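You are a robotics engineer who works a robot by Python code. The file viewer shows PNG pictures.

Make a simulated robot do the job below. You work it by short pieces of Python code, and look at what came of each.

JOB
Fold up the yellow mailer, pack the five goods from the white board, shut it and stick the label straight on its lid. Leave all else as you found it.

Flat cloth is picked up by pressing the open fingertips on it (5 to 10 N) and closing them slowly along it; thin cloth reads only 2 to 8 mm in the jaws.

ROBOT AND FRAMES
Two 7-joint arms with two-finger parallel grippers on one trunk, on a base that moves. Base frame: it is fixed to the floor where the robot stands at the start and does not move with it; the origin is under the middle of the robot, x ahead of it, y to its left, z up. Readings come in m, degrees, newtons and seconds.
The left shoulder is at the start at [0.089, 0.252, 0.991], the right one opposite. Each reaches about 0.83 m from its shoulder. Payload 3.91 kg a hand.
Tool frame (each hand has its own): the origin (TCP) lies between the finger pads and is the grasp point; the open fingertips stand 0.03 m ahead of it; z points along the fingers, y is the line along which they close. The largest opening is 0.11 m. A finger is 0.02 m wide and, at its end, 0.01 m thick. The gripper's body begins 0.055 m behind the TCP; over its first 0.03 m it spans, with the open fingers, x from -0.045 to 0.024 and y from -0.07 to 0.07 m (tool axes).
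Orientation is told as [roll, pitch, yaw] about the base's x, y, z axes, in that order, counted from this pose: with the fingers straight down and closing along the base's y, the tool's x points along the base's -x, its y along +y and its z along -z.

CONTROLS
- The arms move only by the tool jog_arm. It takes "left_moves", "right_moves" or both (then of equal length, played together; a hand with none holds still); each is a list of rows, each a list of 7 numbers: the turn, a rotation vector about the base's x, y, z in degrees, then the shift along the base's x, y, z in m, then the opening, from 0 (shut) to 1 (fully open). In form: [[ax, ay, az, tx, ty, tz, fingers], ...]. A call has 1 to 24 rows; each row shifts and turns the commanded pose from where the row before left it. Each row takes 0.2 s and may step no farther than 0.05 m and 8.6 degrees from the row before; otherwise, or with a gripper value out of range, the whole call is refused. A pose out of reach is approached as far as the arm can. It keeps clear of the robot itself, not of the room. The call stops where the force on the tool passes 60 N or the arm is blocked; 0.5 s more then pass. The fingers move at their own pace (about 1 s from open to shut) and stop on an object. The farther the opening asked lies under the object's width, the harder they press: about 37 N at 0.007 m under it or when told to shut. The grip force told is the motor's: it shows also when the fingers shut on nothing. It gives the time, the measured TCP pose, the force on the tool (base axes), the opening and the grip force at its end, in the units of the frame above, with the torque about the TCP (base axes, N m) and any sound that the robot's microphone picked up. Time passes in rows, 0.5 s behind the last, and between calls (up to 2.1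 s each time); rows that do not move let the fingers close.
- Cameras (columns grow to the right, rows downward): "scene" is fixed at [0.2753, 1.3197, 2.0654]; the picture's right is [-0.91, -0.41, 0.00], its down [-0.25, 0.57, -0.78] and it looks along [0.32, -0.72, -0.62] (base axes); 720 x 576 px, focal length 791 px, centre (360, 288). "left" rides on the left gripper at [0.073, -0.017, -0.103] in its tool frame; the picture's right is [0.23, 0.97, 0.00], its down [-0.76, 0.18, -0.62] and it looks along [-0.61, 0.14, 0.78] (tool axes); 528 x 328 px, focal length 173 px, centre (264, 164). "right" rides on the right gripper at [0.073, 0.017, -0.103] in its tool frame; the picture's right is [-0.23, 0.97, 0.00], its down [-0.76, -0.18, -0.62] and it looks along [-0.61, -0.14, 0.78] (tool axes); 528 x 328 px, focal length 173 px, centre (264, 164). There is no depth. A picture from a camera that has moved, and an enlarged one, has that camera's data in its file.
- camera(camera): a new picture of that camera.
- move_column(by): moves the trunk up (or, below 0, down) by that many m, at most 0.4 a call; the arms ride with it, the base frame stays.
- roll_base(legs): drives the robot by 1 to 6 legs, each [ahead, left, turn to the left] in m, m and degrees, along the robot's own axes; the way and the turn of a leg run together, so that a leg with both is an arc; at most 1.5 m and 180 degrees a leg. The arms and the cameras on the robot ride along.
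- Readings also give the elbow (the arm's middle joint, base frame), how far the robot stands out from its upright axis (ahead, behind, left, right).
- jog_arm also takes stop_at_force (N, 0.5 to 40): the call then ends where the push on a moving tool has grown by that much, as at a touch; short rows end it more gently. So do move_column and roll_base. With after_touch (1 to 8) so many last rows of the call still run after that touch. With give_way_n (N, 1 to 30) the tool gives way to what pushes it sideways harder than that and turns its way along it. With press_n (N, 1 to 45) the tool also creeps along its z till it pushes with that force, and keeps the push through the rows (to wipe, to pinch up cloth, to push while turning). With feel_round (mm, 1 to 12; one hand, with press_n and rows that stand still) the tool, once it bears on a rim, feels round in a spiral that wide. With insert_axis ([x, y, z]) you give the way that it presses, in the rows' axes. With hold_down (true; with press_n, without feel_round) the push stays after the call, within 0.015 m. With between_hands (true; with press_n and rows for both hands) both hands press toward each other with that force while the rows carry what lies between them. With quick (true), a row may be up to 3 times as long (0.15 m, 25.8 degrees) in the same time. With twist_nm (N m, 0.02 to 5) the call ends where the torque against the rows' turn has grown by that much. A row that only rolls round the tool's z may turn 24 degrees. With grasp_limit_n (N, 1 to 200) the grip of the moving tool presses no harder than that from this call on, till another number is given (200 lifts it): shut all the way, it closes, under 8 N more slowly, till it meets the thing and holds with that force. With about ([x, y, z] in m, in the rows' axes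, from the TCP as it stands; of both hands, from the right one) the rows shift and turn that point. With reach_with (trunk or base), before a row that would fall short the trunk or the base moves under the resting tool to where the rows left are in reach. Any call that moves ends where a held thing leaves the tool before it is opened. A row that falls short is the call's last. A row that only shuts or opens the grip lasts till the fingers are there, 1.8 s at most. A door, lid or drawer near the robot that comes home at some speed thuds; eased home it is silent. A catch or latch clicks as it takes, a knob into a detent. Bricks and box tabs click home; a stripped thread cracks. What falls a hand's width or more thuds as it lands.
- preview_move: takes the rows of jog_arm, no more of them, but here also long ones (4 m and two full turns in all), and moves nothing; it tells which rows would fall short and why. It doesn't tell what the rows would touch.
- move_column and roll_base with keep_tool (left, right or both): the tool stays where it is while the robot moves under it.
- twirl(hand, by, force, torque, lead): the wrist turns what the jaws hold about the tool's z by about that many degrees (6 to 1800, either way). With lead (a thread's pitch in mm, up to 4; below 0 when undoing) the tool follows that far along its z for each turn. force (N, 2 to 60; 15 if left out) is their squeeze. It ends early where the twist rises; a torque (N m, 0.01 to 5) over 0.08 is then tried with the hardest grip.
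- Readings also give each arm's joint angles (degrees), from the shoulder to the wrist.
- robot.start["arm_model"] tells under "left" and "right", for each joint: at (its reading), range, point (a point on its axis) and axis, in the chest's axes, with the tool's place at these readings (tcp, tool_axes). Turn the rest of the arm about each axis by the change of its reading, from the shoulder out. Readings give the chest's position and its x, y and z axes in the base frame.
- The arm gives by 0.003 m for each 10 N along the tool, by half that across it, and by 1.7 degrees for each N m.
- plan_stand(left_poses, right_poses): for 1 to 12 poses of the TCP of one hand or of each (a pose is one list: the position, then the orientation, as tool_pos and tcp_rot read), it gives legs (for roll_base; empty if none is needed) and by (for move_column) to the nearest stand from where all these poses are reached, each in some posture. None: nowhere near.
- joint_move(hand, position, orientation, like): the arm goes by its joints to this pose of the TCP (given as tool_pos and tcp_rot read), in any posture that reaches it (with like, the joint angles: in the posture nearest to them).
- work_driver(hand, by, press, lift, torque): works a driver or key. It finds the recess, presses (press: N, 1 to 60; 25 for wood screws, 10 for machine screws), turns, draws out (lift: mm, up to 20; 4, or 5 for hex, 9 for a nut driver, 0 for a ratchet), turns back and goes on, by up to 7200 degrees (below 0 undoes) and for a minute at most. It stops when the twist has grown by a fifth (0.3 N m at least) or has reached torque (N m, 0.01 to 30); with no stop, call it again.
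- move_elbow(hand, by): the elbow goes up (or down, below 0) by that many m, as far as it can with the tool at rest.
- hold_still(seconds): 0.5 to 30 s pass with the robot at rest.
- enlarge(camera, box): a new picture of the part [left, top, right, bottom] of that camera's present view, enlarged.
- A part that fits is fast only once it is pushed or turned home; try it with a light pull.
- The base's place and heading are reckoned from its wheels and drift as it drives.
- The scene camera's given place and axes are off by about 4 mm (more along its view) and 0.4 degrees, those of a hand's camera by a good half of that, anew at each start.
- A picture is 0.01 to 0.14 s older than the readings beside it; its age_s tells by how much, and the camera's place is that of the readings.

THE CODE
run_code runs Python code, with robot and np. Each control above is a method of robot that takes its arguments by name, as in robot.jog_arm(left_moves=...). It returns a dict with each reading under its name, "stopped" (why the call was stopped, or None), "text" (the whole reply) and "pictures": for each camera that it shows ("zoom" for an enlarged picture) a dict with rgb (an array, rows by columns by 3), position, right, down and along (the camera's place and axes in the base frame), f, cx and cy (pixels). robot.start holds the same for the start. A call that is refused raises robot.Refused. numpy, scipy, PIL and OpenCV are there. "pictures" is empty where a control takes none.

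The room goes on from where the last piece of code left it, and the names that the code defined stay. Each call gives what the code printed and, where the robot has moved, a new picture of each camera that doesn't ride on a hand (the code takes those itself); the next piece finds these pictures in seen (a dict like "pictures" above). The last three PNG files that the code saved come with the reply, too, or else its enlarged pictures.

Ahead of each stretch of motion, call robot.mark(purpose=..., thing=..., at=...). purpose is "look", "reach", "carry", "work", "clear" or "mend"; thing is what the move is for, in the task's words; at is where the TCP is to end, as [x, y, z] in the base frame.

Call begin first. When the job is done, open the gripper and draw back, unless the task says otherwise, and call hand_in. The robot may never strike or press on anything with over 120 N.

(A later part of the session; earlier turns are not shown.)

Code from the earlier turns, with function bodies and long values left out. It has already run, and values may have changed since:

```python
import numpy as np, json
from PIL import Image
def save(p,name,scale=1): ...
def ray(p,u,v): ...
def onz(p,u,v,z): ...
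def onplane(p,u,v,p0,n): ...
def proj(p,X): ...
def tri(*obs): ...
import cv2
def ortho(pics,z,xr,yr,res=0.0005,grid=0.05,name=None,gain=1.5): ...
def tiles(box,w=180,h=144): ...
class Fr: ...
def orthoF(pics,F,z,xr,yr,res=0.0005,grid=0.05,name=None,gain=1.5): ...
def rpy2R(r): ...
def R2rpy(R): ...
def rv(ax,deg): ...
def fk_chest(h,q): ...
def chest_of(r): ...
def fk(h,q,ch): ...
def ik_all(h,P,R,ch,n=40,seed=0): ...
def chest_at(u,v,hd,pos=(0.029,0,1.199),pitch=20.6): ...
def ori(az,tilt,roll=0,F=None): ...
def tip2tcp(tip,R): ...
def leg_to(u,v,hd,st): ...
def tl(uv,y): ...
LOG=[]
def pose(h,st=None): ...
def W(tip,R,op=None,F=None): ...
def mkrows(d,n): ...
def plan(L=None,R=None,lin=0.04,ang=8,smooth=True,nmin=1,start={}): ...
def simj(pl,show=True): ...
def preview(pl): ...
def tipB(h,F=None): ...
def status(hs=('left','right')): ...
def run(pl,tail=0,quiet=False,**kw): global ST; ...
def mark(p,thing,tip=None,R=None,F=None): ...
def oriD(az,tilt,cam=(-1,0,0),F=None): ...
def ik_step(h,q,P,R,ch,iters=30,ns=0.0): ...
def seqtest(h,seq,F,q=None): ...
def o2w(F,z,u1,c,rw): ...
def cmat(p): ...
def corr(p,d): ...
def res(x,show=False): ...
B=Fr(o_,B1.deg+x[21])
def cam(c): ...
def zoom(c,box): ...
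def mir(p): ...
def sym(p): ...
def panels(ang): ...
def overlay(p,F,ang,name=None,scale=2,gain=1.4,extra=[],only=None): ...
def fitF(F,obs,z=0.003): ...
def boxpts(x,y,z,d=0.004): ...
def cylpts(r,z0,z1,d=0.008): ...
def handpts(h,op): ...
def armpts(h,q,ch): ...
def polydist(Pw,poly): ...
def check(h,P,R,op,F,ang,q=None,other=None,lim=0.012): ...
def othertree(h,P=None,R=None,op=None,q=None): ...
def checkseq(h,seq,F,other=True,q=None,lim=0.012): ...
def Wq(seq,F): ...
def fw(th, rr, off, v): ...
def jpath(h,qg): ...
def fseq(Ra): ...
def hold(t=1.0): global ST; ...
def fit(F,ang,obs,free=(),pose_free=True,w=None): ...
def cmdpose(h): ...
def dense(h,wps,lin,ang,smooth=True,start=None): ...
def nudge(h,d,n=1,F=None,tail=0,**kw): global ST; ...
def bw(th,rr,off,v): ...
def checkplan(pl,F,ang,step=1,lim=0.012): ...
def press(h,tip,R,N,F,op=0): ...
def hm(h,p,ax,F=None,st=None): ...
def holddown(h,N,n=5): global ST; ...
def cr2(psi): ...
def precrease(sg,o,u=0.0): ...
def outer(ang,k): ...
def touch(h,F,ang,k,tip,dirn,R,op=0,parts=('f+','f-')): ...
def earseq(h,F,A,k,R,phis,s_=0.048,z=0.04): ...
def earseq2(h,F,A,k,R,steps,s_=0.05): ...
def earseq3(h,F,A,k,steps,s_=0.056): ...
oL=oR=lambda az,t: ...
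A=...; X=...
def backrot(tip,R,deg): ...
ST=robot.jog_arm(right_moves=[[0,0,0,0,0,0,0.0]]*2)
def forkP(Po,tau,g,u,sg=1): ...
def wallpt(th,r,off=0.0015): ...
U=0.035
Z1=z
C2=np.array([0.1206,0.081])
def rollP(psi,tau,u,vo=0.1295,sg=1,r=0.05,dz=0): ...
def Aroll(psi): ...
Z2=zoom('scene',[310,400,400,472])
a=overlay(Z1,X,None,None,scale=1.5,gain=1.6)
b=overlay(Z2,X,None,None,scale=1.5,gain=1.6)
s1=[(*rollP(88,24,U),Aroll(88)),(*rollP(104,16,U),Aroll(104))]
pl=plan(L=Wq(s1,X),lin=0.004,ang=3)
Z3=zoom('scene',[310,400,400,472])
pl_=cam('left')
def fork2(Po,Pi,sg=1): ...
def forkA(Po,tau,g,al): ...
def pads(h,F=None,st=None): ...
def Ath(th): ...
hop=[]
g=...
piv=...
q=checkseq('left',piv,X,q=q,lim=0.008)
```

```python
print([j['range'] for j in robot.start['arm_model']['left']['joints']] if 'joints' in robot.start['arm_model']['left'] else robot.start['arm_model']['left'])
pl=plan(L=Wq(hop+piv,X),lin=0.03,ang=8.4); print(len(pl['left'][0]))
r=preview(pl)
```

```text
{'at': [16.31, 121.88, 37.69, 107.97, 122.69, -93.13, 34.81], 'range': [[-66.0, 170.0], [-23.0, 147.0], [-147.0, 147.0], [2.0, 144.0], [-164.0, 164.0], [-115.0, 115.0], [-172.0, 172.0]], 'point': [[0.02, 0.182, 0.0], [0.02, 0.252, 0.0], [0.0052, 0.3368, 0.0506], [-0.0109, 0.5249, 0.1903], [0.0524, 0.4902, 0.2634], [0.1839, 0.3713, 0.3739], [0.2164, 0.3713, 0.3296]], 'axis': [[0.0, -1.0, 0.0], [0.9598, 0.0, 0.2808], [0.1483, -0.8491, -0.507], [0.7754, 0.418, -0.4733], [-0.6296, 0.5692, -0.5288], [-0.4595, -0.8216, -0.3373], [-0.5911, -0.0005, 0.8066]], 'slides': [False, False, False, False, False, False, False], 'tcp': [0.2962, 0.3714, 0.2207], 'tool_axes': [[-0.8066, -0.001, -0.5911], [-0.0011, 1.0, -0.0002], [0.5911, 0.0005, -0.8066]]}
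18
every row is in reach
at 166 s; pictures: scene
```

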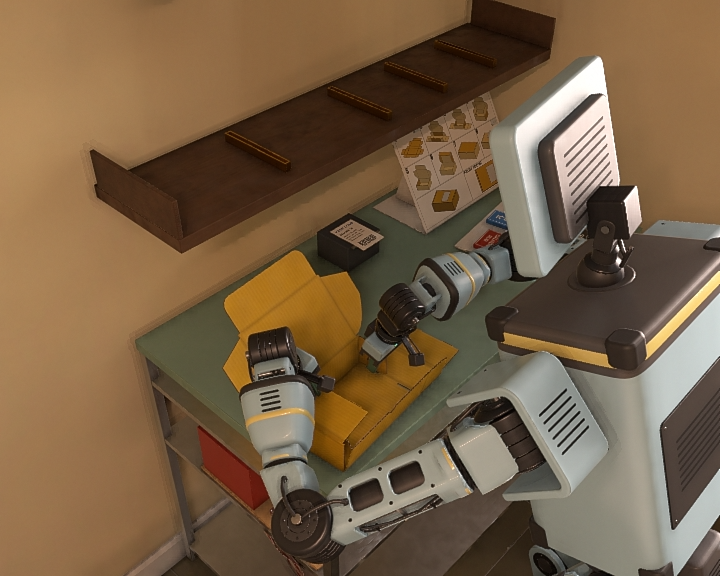

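```python
hop=[]
for th,tau,g,u,al in ((88,34,0.068,0.036,0),(76,47,0.074,0.035,0),(60,60,0.078,0.033,0),(44,69,0.08,0.02,3),(39,71,0.08,-0.02,10),(46,67,0.08,-0.05,16),(62,58,0.079,-0.055,20),(78,45,0.076,-0.055,23),(90,33,0.074,-0.055,25)):
    w=wallpt(th,0.056,0.0015+0.01*np.sin(np.radians(al)));hop.append((*forkA([u,*w],tau,g,al),Ath(th)))
hop.append((*fork2([-0.055,0.1335,0.060],[-0.028,0.073,0.091]),Ath(90)))
pl=plan(L=Wq(hop,X),lin=0.02,ang=7); print(len(pl['left'][0]))
mark('mend','left side wall of the mailer',hop[-1][0],hop[-1][1],X)
run(pl)
print(pads('left'),tipB('right',X))
pl_=cam('left'); overlay(pl_,X,{**Ath(90),'eFL':110},'l.png',only=['sL','iL','tL','bot','F','eFL'])
z=zoom('scene',[250,360,400,480]); overlay(z,X,{**Ath(90),'eFL':110},'z.png',scale=1.5,gain=1.7)
```

```text
18
left tip [-0.1897  0.1847  0.0753] az -60 tilt 25.3 F [-0.4 -2.4  6.4] M [-0.28 -0.06 -0.02] w 0.0732 gf 1.7 q [-18. 121.  15. 130.  97. -29.  80.] elb [-0.41  0.45  0.45]
right tip [-0.0831 -0.0336  0.0078] az 5 tilt 18.1 F [ 0.1  0.6 15.4] M [-0.11  0.3  -0.04] w 0.0022 gf 37.0 q [  90.    6.  -86.   87. -127.   86. -104.] elb [-0.23 -0.34  0.22]
t 170.4 stopped None ["left joints allow a turn about the tool's z of: [250.0, -150.0]"]
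(array([-0.0551,  0.1317,  0.0596]), array([-0.0281,  0.0713,  0.0909])) [ 0.044  -0.1259  0.0078]
at 170 s; pictures: scene, l.png, z.png
```

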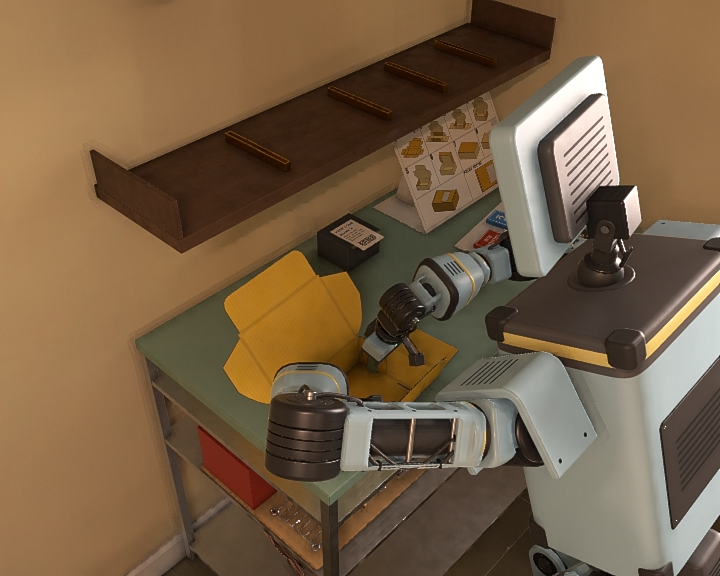

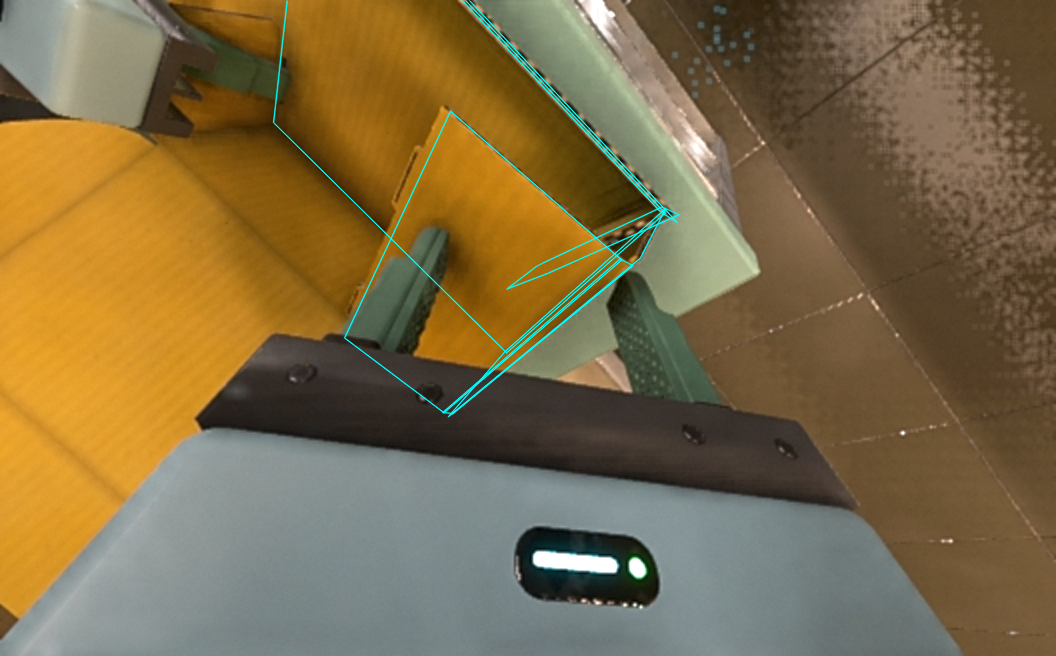

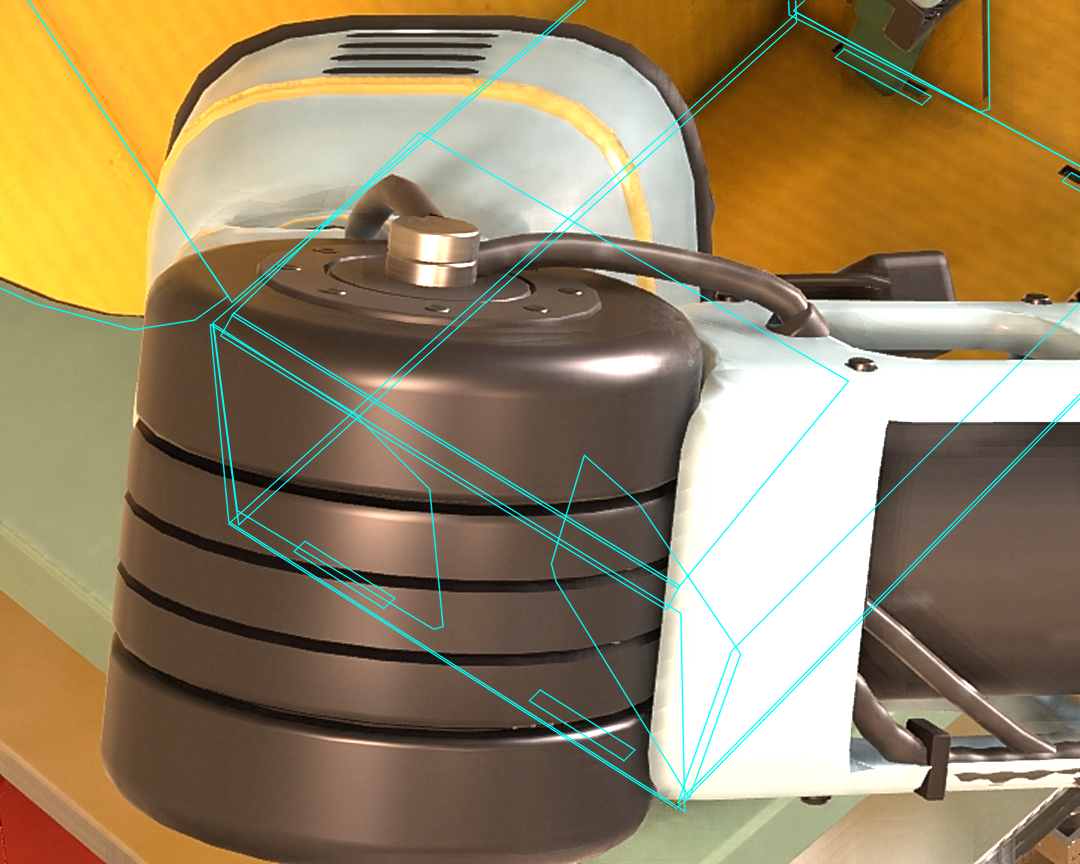

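```python
Pi0=np.array([-0.028,0.0718,0.0905])
piv=[(*fork2(p,Pi0),Ath(90)) for p in ([-0.066,0.144,0.06],[-0.090,0.146,0.06],[-0.104,0.131,0.06])]
pl=plan(L=Wq(piv,X),lin=0.005,ang=4.5); print(len(pl['left'][0])); preview(pl)
mark('work','front wall of the mailer',piv[-1][0],piv[-1][1],X)
run(pl,press_n=6,insert_axis=[0,0,-1])
print(pads('left'),tipB('right',X))
pl_=cam('left'); overlay(pl_,X,{**Ath(90),'eFL':110},'l.png',only=['sL','iL','tL','bot','F','eFL'])
z=zoom('left',[200,70,380,182]); overlay(z,X,None,'z.png',scale=1.5,gain=1.7)
```

```text
7
every row is in reach
left tip [-0.2154  0.185   0.0745] az -34 tilt 17.8 F [-0.9  0.3  5.1] M [-0.2  -0.17 -0.11] w 0.1005 gf 0.1 q [-18. 128.  16. 139.  72. -36. 138.] elb [-0.38  0.43  0.48]
right tip [-0.0831 -0.0336  0.0078] az 5 tilt 18.1 F [ 0.9 -0.3 14.2] M [-0.1   0.33  0.01] w 0.0023 gf 36.6 q [  90.    6.  -86.   87. -127.   86. -104.] elb [-0.23 -0.34  0.22]
t 172.2 stopped None ["left joints allow a turn about the tool's z of: [320.0, -40.0]"]
(array([-0.1048,  0.1338,  0.0592]), array([-0.0296,  0.0747,  0.0899])) [ 0.044  -0.1259  0.0078]
at 172 s; pictures: scene, l.png, z.png
```

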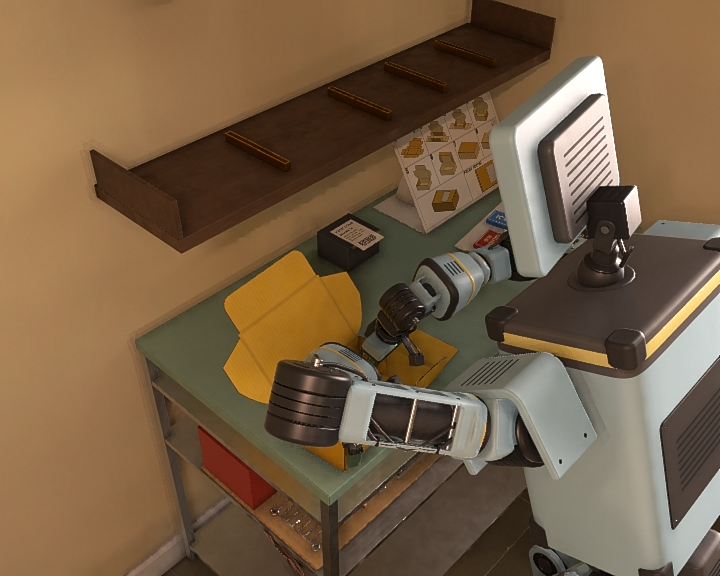

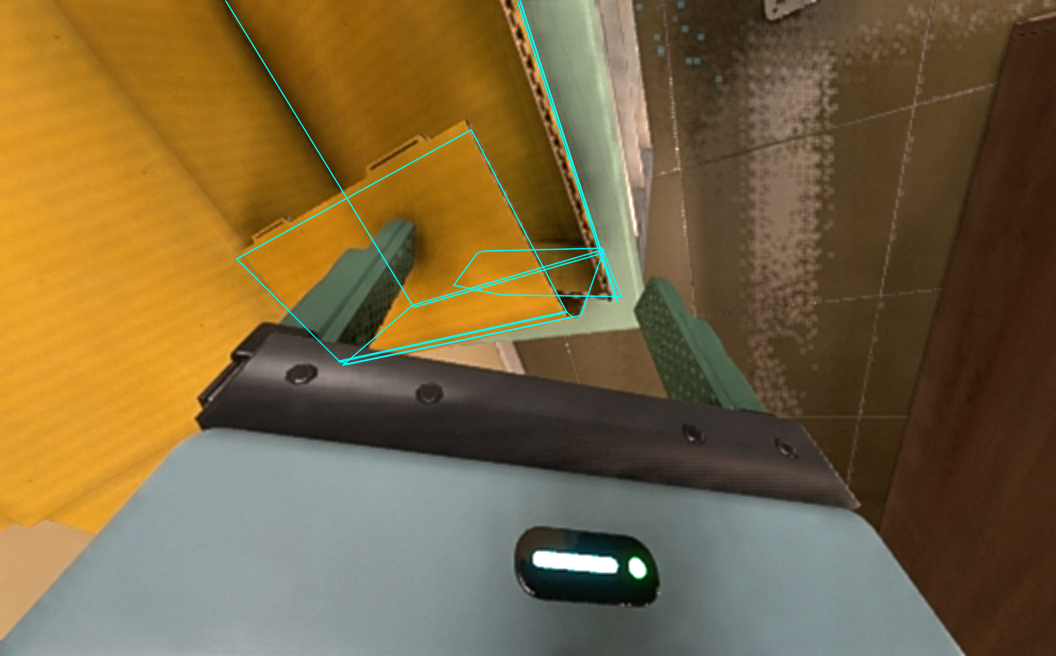

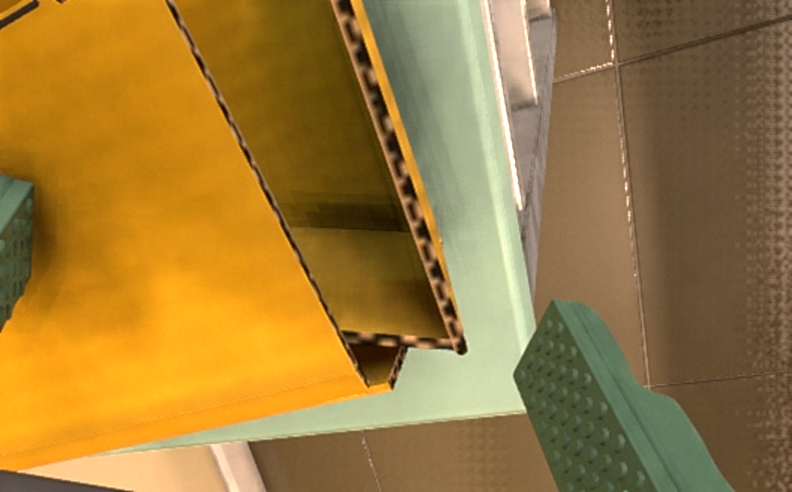

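```python
sq=[(*fork2([-0.099,0.128,0.06],[-0.029,0.0728,0.0897]),Ath(90)),(*fork2([-0.093,0.127,0.06],[-0.029,0.0728,0.0885]),Ath(90)),(*fork2([-0.081,0.1275,0.06],[-0.029,0.073,0.075]),Ath(90))]
pl=plan(L=Wq(sq,X),lin=0.003,ang=2); print(len(pl['left'][0])); preview(pl)
mark('work','front wall of the mailer',sq[-1][0],sq[-1][1],X)
run(pl,press_n=5,insert_axis=[0,0,-1])
print(pads('left'),tipB('right',X))
A2={**Aroll(105),'eFL':105}
pl_=cam('left'); overlay(pl_,X,A2,'l.png',only=['sL','iL','tL','bot','F','eFL'])
z=zoom('left',[200,70,380,182]); overlay(z,X,None,'z.png',scale=1.5,gain=1.7)
```

```text
8
every row is in reach
left tip [-0.2027  0.1819  0.0727] az -38 tilt 10.9 F [-1.7  1.8  8.6] M [-0.06 -0.16 -0.02] w 0.0775 gf 2.1 q [-20. 136.  18. 133.  89. -36. 120.] elb [-0.36  0.39  0.5 ]
right tip [-0.0831 -0.0336  0.0078] az 5 tilt 18.1 F [-0.  -1.1 13.4] M [-0.08  0.28  0.02] w 0.0022 gf 36.8 q [  90.    6.  -86.   87. -127.   86. -104.] elb [-0.23 -0.34  0.22]
t 174.6 stopped None ["left joints allow a turn about the tool's z of: [290.0, -50.0]"]
(array([-0.0812,  0.1273,  0.0654]), array([-0.0284,  0.0725,  0.0801])) [ 0.044  -0.1259  0.0078]
at 175 s; pictures: scene, l.png, z.png
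```

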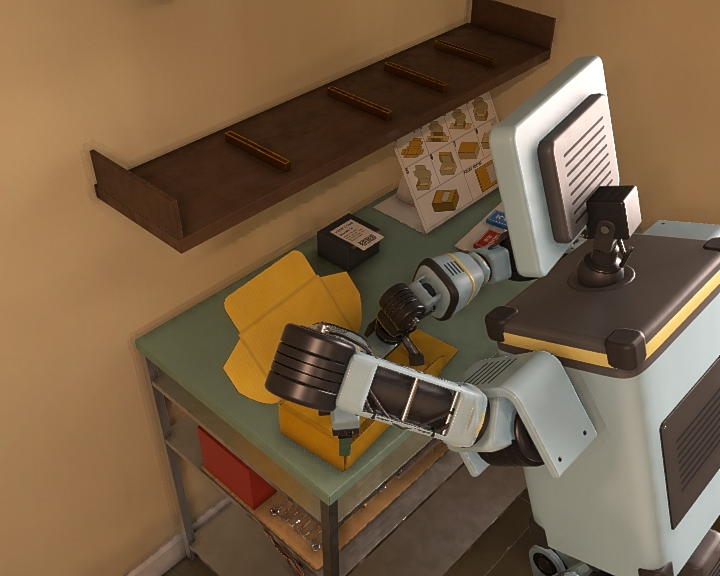

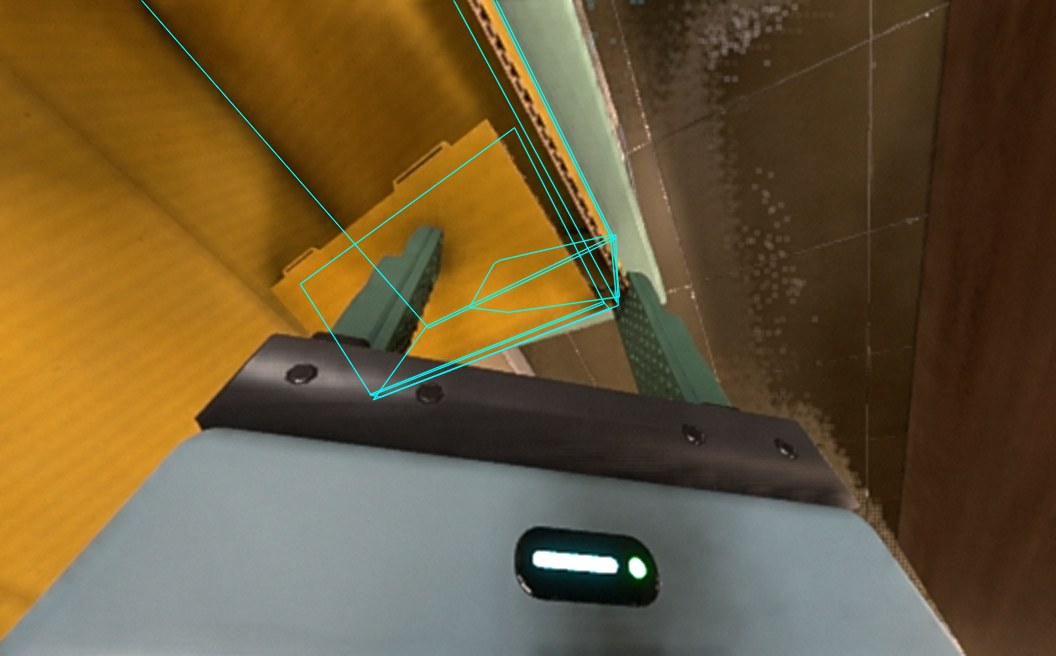

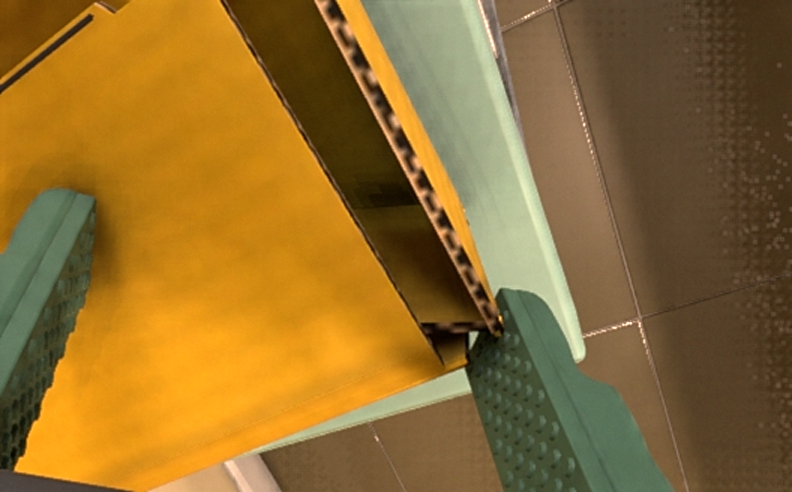

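```python
zz=z
print(zz['rgb'].shape)
obs=[('iL',3,pl_,(487/2,120/2)),('iL',2,pl_,(272/2,287/2)),('F',0,zz,(497/1.5,330/1.5)),('sL',3,zz,(467/1.5,362/1.5)),('iL',0,zz,(443/1.5,368/1.5)),('F',(-0.1582,0.06),pl_,(0,0))][:5]
Xf,Af=fit(X,{**Aroll(95),'F':84,'eFL':112},obs,free=['F','sL','tL','iL'],pose_free=True)
overlay(pl_,Xf,Af,'l.png',only=['sL','iL','tL','bot','F','eFL','Bk'])
overlay(zz,Xf,Af,'z.png',scale=1.5,gain=2.2,only=['sL','iL','tL','bot','F','eFL'])
z=zoom('scene',[250,380,400,500]); overlay(z,X,Af,'z2.png',scale=1.5,gain=1.7,only=['sL','bot','F','Bk','lid','dL'])
print(B.l(X.o),X.deg-B.deg)
```

```text
(328, 528, 3)
pose [-0.1373  0.0836  4.8455] {'F': 82.3, 'Bk': 88, 'lid': -40.8, 'dL': 0.5, 'eBL': 90, 'eBR': 90, 'tL': 53.5, 'iL': 42.2, 'eFL': 112, 'eFR': -4, 'sL': 89.5} res mm [ 3.1  0.9 -0.5  1.2  0.   0.  -0.7 -1.  -1.9 -2.2]
[-0.1387  0.0876  0.    ] 5.38299229222269
at 175 s; pictures: l.png, z.png, z2.png
```

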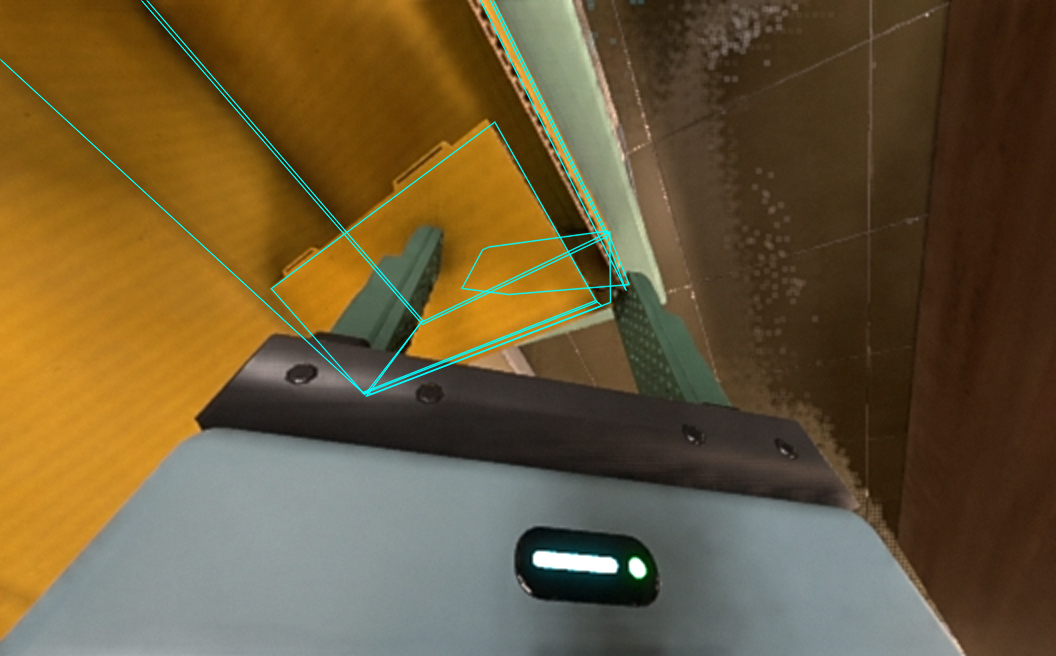

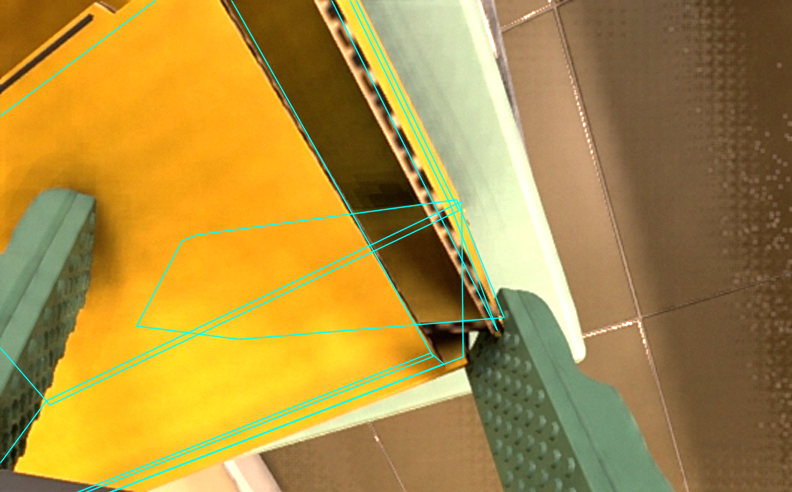

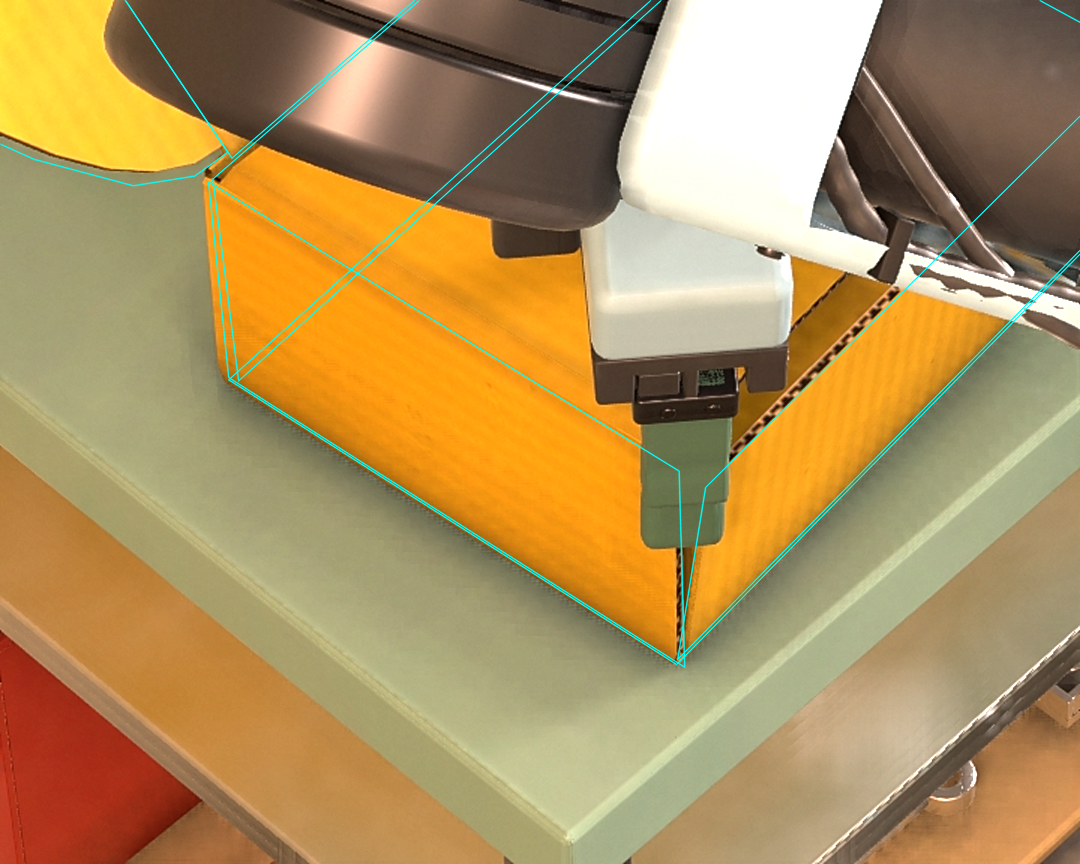

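```python
def fingerpoly(h,st=None):
    st=st or ST;P,R=pose(h,st);w=st[h+'_gripper_width'];out=[]
    for s in (1,-1):
        for yy in (0,0.01):
            out.append(np.array([[x,s*(w/2+yy),z] for x,z in ((-0.01,0.03),(0.01,0.03),(0.01,0.005),(-0.01,0.005))])@R.T+P)
    return out
z=zoom('scene',[320,425,380,473]); overlay(z,X,Af,'z2.png',scale=1.5,gain=1.7,only=['sL','F'],extra=fingerpoly('left'))
overlay(zz,X,Af,'z.png',scale=2,gain=2.2,only=['sL','F'],extra=fingerpoly('left'))
```

```text
at 175 s; pictures: z2.png, z.png
```

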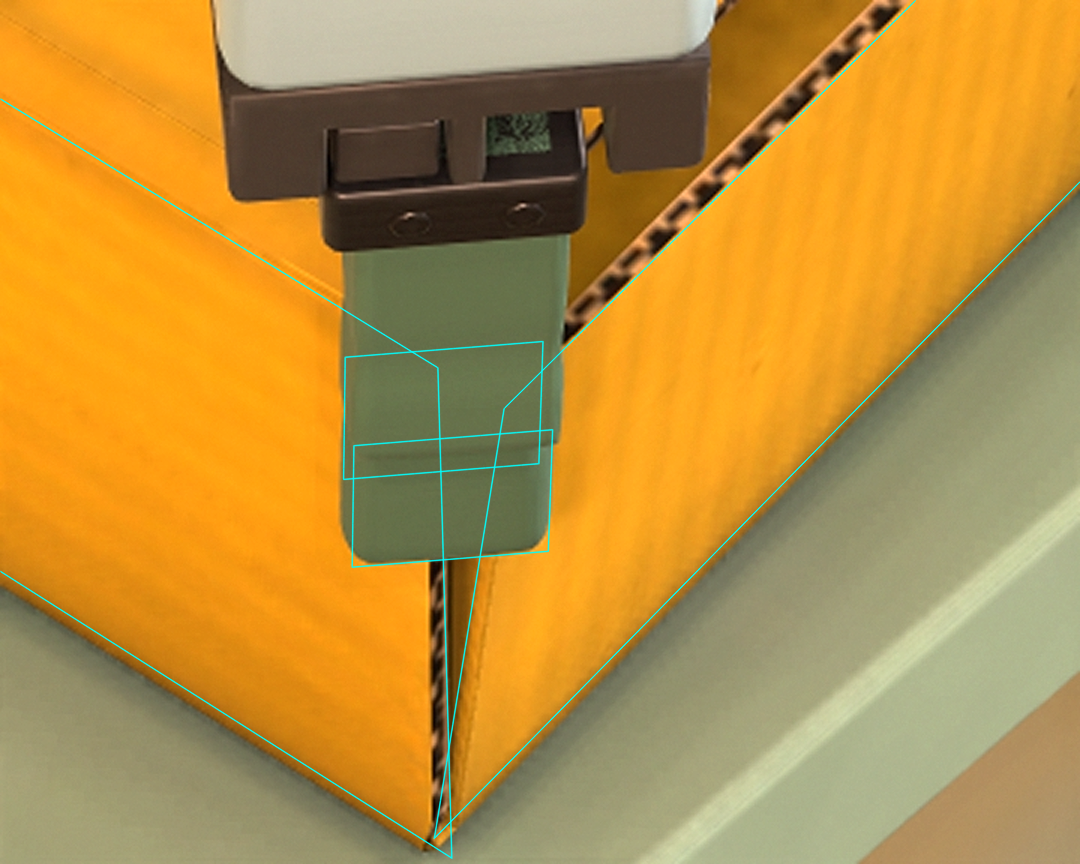

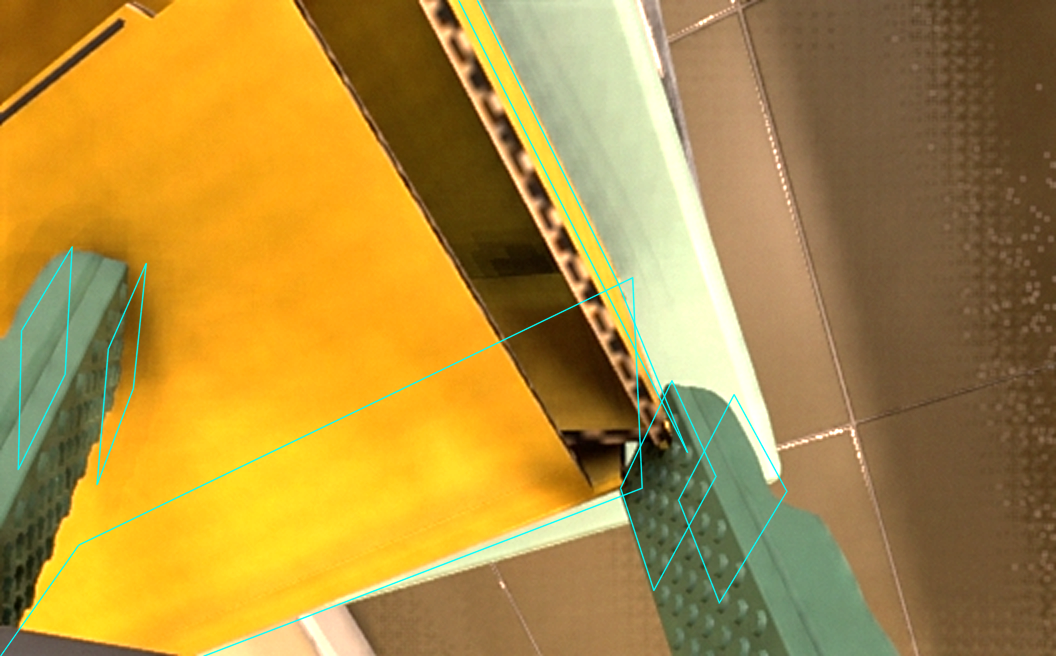

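```python
sq=[(*fork2([-0.075,0.127,0.061],[-0.0295,0.073,0.071]),Ath(90))]
pl=plan(L=Wq(sq,X),lin=0.002,ang=2,nmin=4); print(len(pl['left'][0]))
mark('work','front wall of the mailer',sq[-1][0],sq[-1][1],X)
run(pl,press_n=7,insert_axis=[0,0,-1])
print(pads('left'),tipB('right',X))
A2={**Aroll(105),'eFL':105}
zz=zoom('left',[200,70,380,182]); overlay(zz,X,None,'z.png',scale=2,gain=2.0)
z=zoom('scene',[320,425,380,473]); overlay(z,X,A2,'z2.png',scale=1.5,gain=1.7,only=['sL','F'],extra=fingerpoly('left'))
```

```text
4
left tip [-0.2012  0.1829  0.0731] az -46 tilt 8.6 F [-5.1  3.1 10.6] M [-0.26 -0.37  0.26] w 0.0738 gf 10.4 q [-22. 136.  20. 131.  95. -38. 112.] elb [-0.35  0.39  0.5 ]
right tip [-0.0831 -0.0337  0.0078] az 5 tilt 18.1 F [ 0.4  0.6 14.4] M [-0.13  0.29 -0.11] w 0.0022 gf 36.8 q [  90.    6.  -86.   87. -127.   86. -104.] elb [-0.23 -0.34  0.22]
t 175.6 stopped None ["left joints allow a turn about the tool's z of: [280.0, -60.0]"]
(array([-0.0773,  0.1283,  0.0676]), array([-0.0293,  0.0733,  0.0787])) [ 0.044  -0.126   0.0078]
at 176 s; pictures: scene, z.png, z2.png
```

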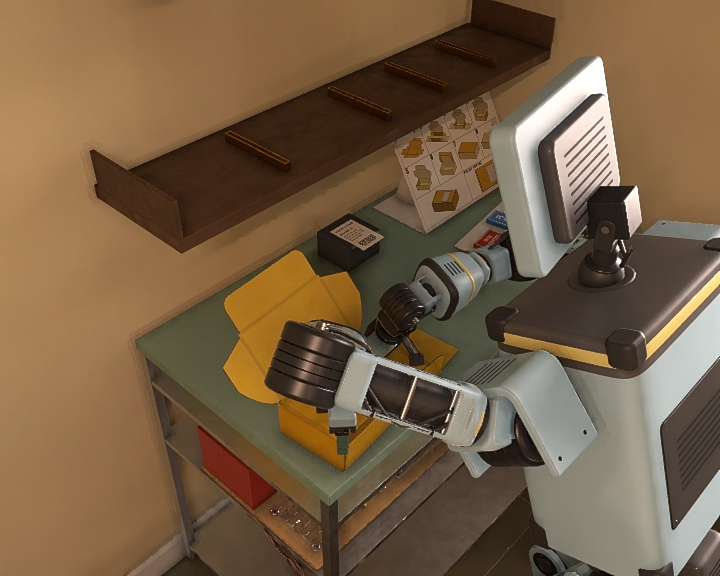

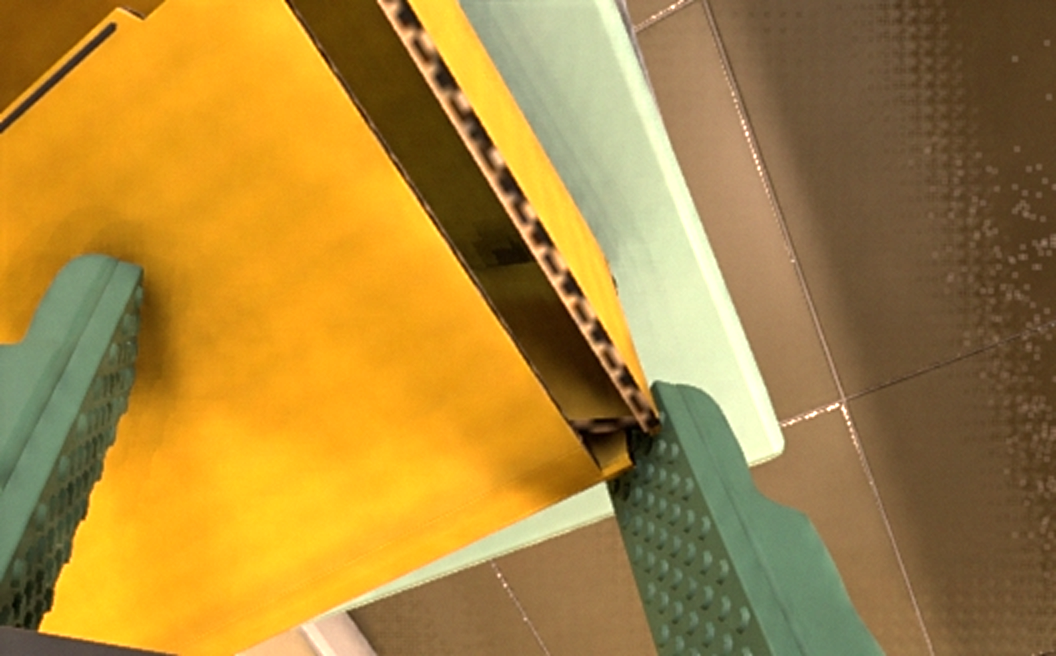

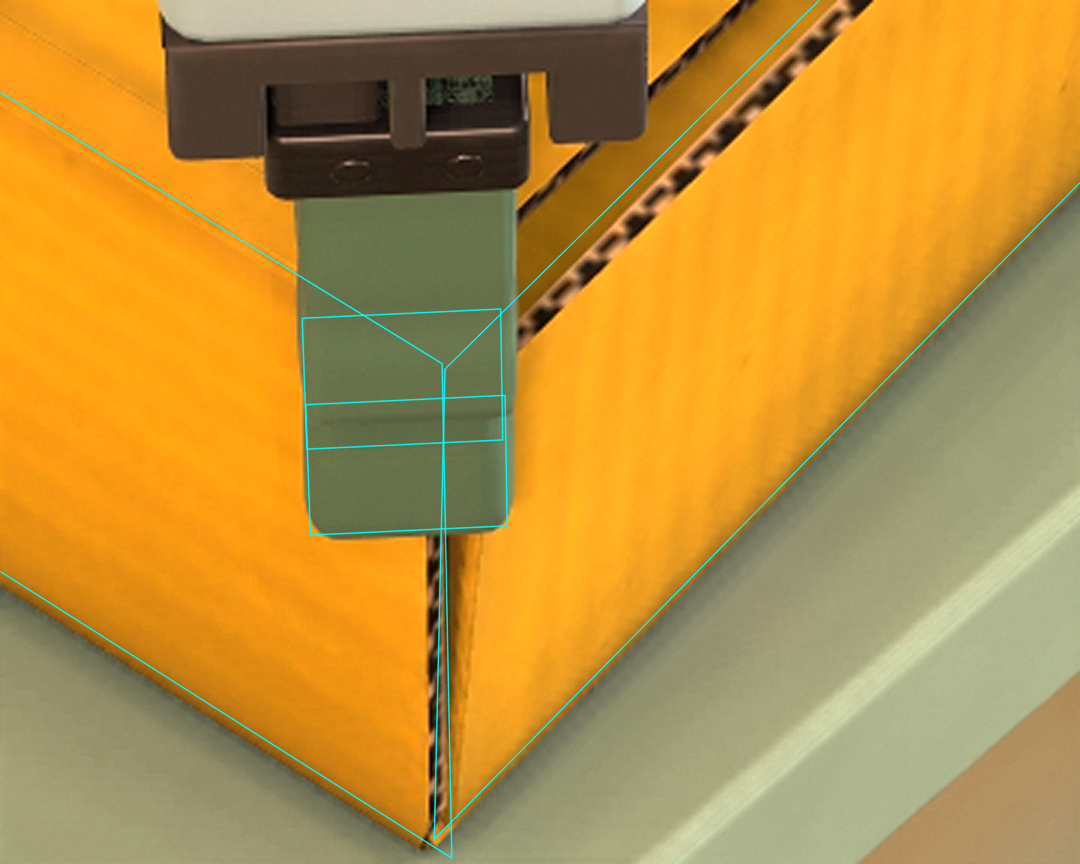

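```python
sq=[(*fork2([-0.0775,0.1283,0.064],[-0.0285,0.072,0.0865]),Ath(90))]
pl=plan(L=Wq(sq,X),lin=0.004,ang=4,nmin=3); print(len(pl['left'][0]))
mark('work','front ear of the mailer',sq[-1][0],sq[-1][1],X)
run(pl)
print(pads('left'),tipB('right',X))
zz=zoom('left',[200,70,380,182]); overlay(zz,X,None,'z.png',scale=2,gain=2.0)
z=zoom('scene',[320,425,380,473]); overlay(z,X,A2,'z2.png',scale=1.5,gain=1.7,only=['sL','F'],extra=fingerpoly('left'))
```

```text
3
left tip [-0.2018  0.1826  0.0749] az -44 tilt 16.0 F [-0.8  1.   0. ] M [ 0.03  0.03 -0.03] w 0.0784 gf 0.7 q [-20. 129.  18. 134.  84. -35. 116.] elb [-0.38  0.42  0.48]
right tip [-0.083  -0.0338  0.0078] az 5 tilt 18.1 F [-1.  -2.4 14.3] M [-0.09  0.25 -0.13] w 0.0023 gf 37.5 q [  90.    6.  -86.   87. -128.   86. -104.] elb [-0.23 -0.34  0.22]
t 176.6 stopped None ["left joints allow a turn about the tool's z of: [290.0, -60.0]"]
(array([-0.0783,  0.1293,  0.0641]), array([-0.0295,  0.0718,  0.0857])) [ 0.0441 -0.126   0.0078]
at 177 s; pictures: scene, z.png, z2.png
```

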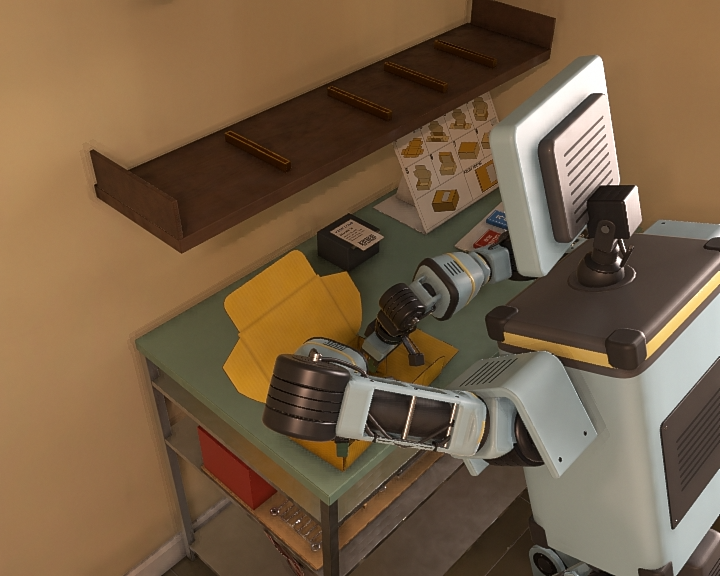

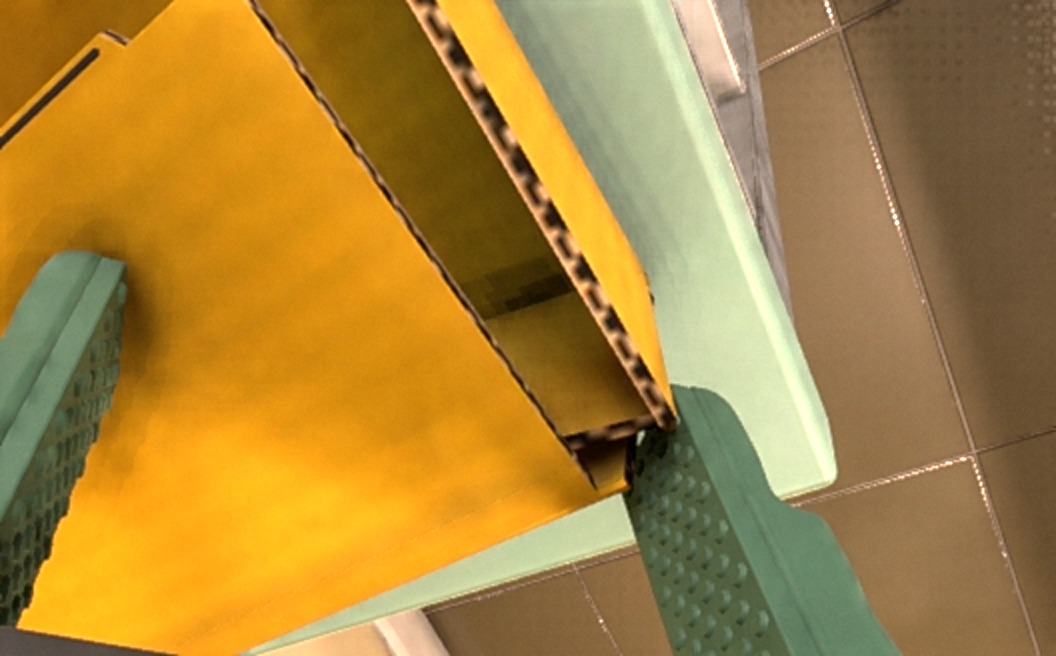

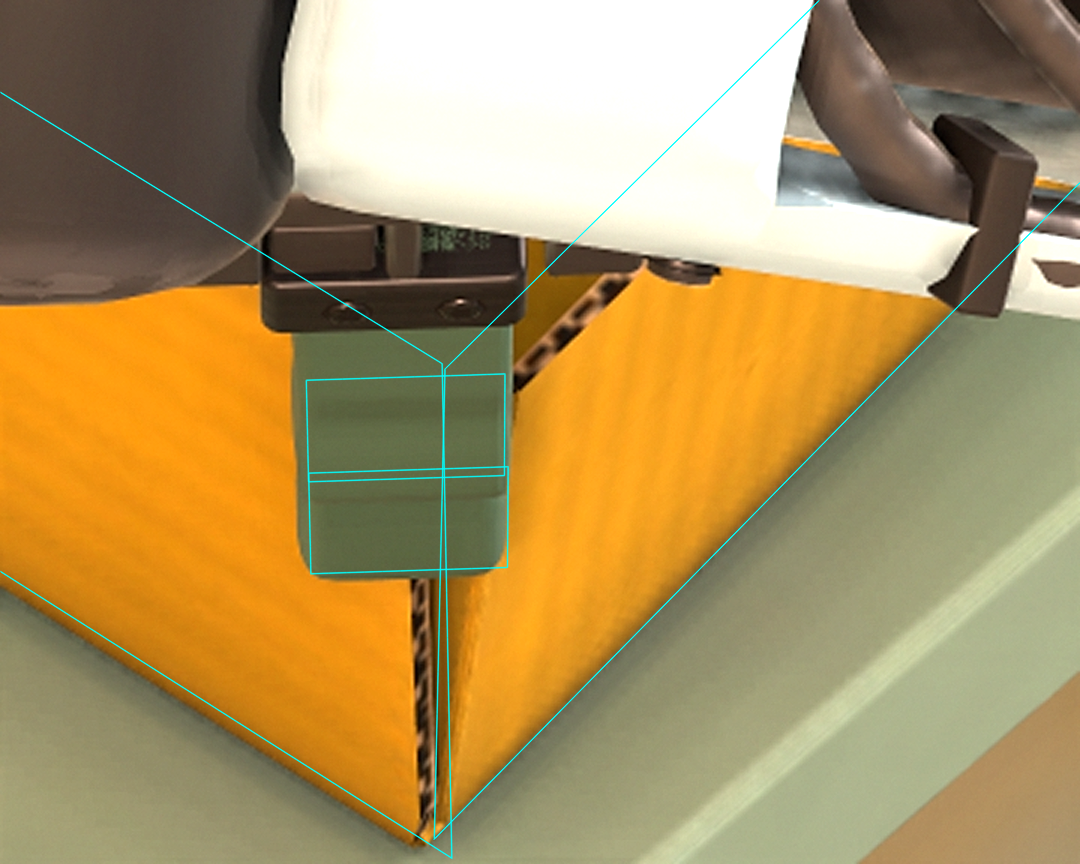

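```python
sq=[(*fork2([-0.0755,0.1275,0.063],[-0.0285,0.072,0.084]),A),(*fork2([-0.075,0.1275,0.061],[-0.0285,0.0745,0.0715]),A),(*fork2([-0.075,0.1275,0.056],[-0.0285,0.083,0.0555]),A)]
pl=plan(L=Wq(sq,X),lin=0.004,ang=3); print(len(pl['left'][0])); preview(pl)
mark('work','left inner wall of the mailer',sq[-1][0],sq[-1][1],X)
run(pl,stop_at_force=16)
print(pads('left'),tipB('right',X))
A2={**Aroll(135),'F':86}
pl_=cam('left'); overlay(pl_,X,A2,'l.png',only=['sL','iL','tL','bot','F','slot0','slot2'])
z=zoom('scene',[250,380,400,500]); overlay(z,X,A2,'z2.png',scale=1.5,gain=1.7,only=['sL','F'])
```

```text
7
every row is in reach
left tip [-0.2025  0.1836  0.0712] az -42 tilt 10.5 F [-3.7  4.7  2.7] M [ 0.03 -0.02 -0.11] w 0.0695 gf 6.3 q [-22. 133.  21. 132.  90. -39. 113.] elb [-0.36  0.41  0.49]
right tip [-0.0831 -0.0351  0.0063] az 4 tilt 18.1 F [ 2.2 -1.3 13.1] M [-0.12  0.37 -0.24] w 0.0022 gf 36.5 q [  91.    6.  -86.   87. -128.   86. -104.] elb [-0.23 -0.34  0.22]
t 178.0 stopped stopped in row 5 (left hand): the force on the tool changed by as much as was asked; the commanded pose now lies on the row's line, as far along as the tool got ["left joints allow a turn about the tool's z of: [280.0, -60.0]", "stopped in row 5 (left hand): the force on the tool changed by as much as was asked; the commanded pose now lies on the row's line, as far along as the tool got"]
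(array([-0.0763,  0.1279,  0.0649]), array([-0.0327,  0.0753,  0.0775])) [ 0.0438 -0.1273  0.0063]
at 178 s; pictures: scene, l.png, z2.png
```

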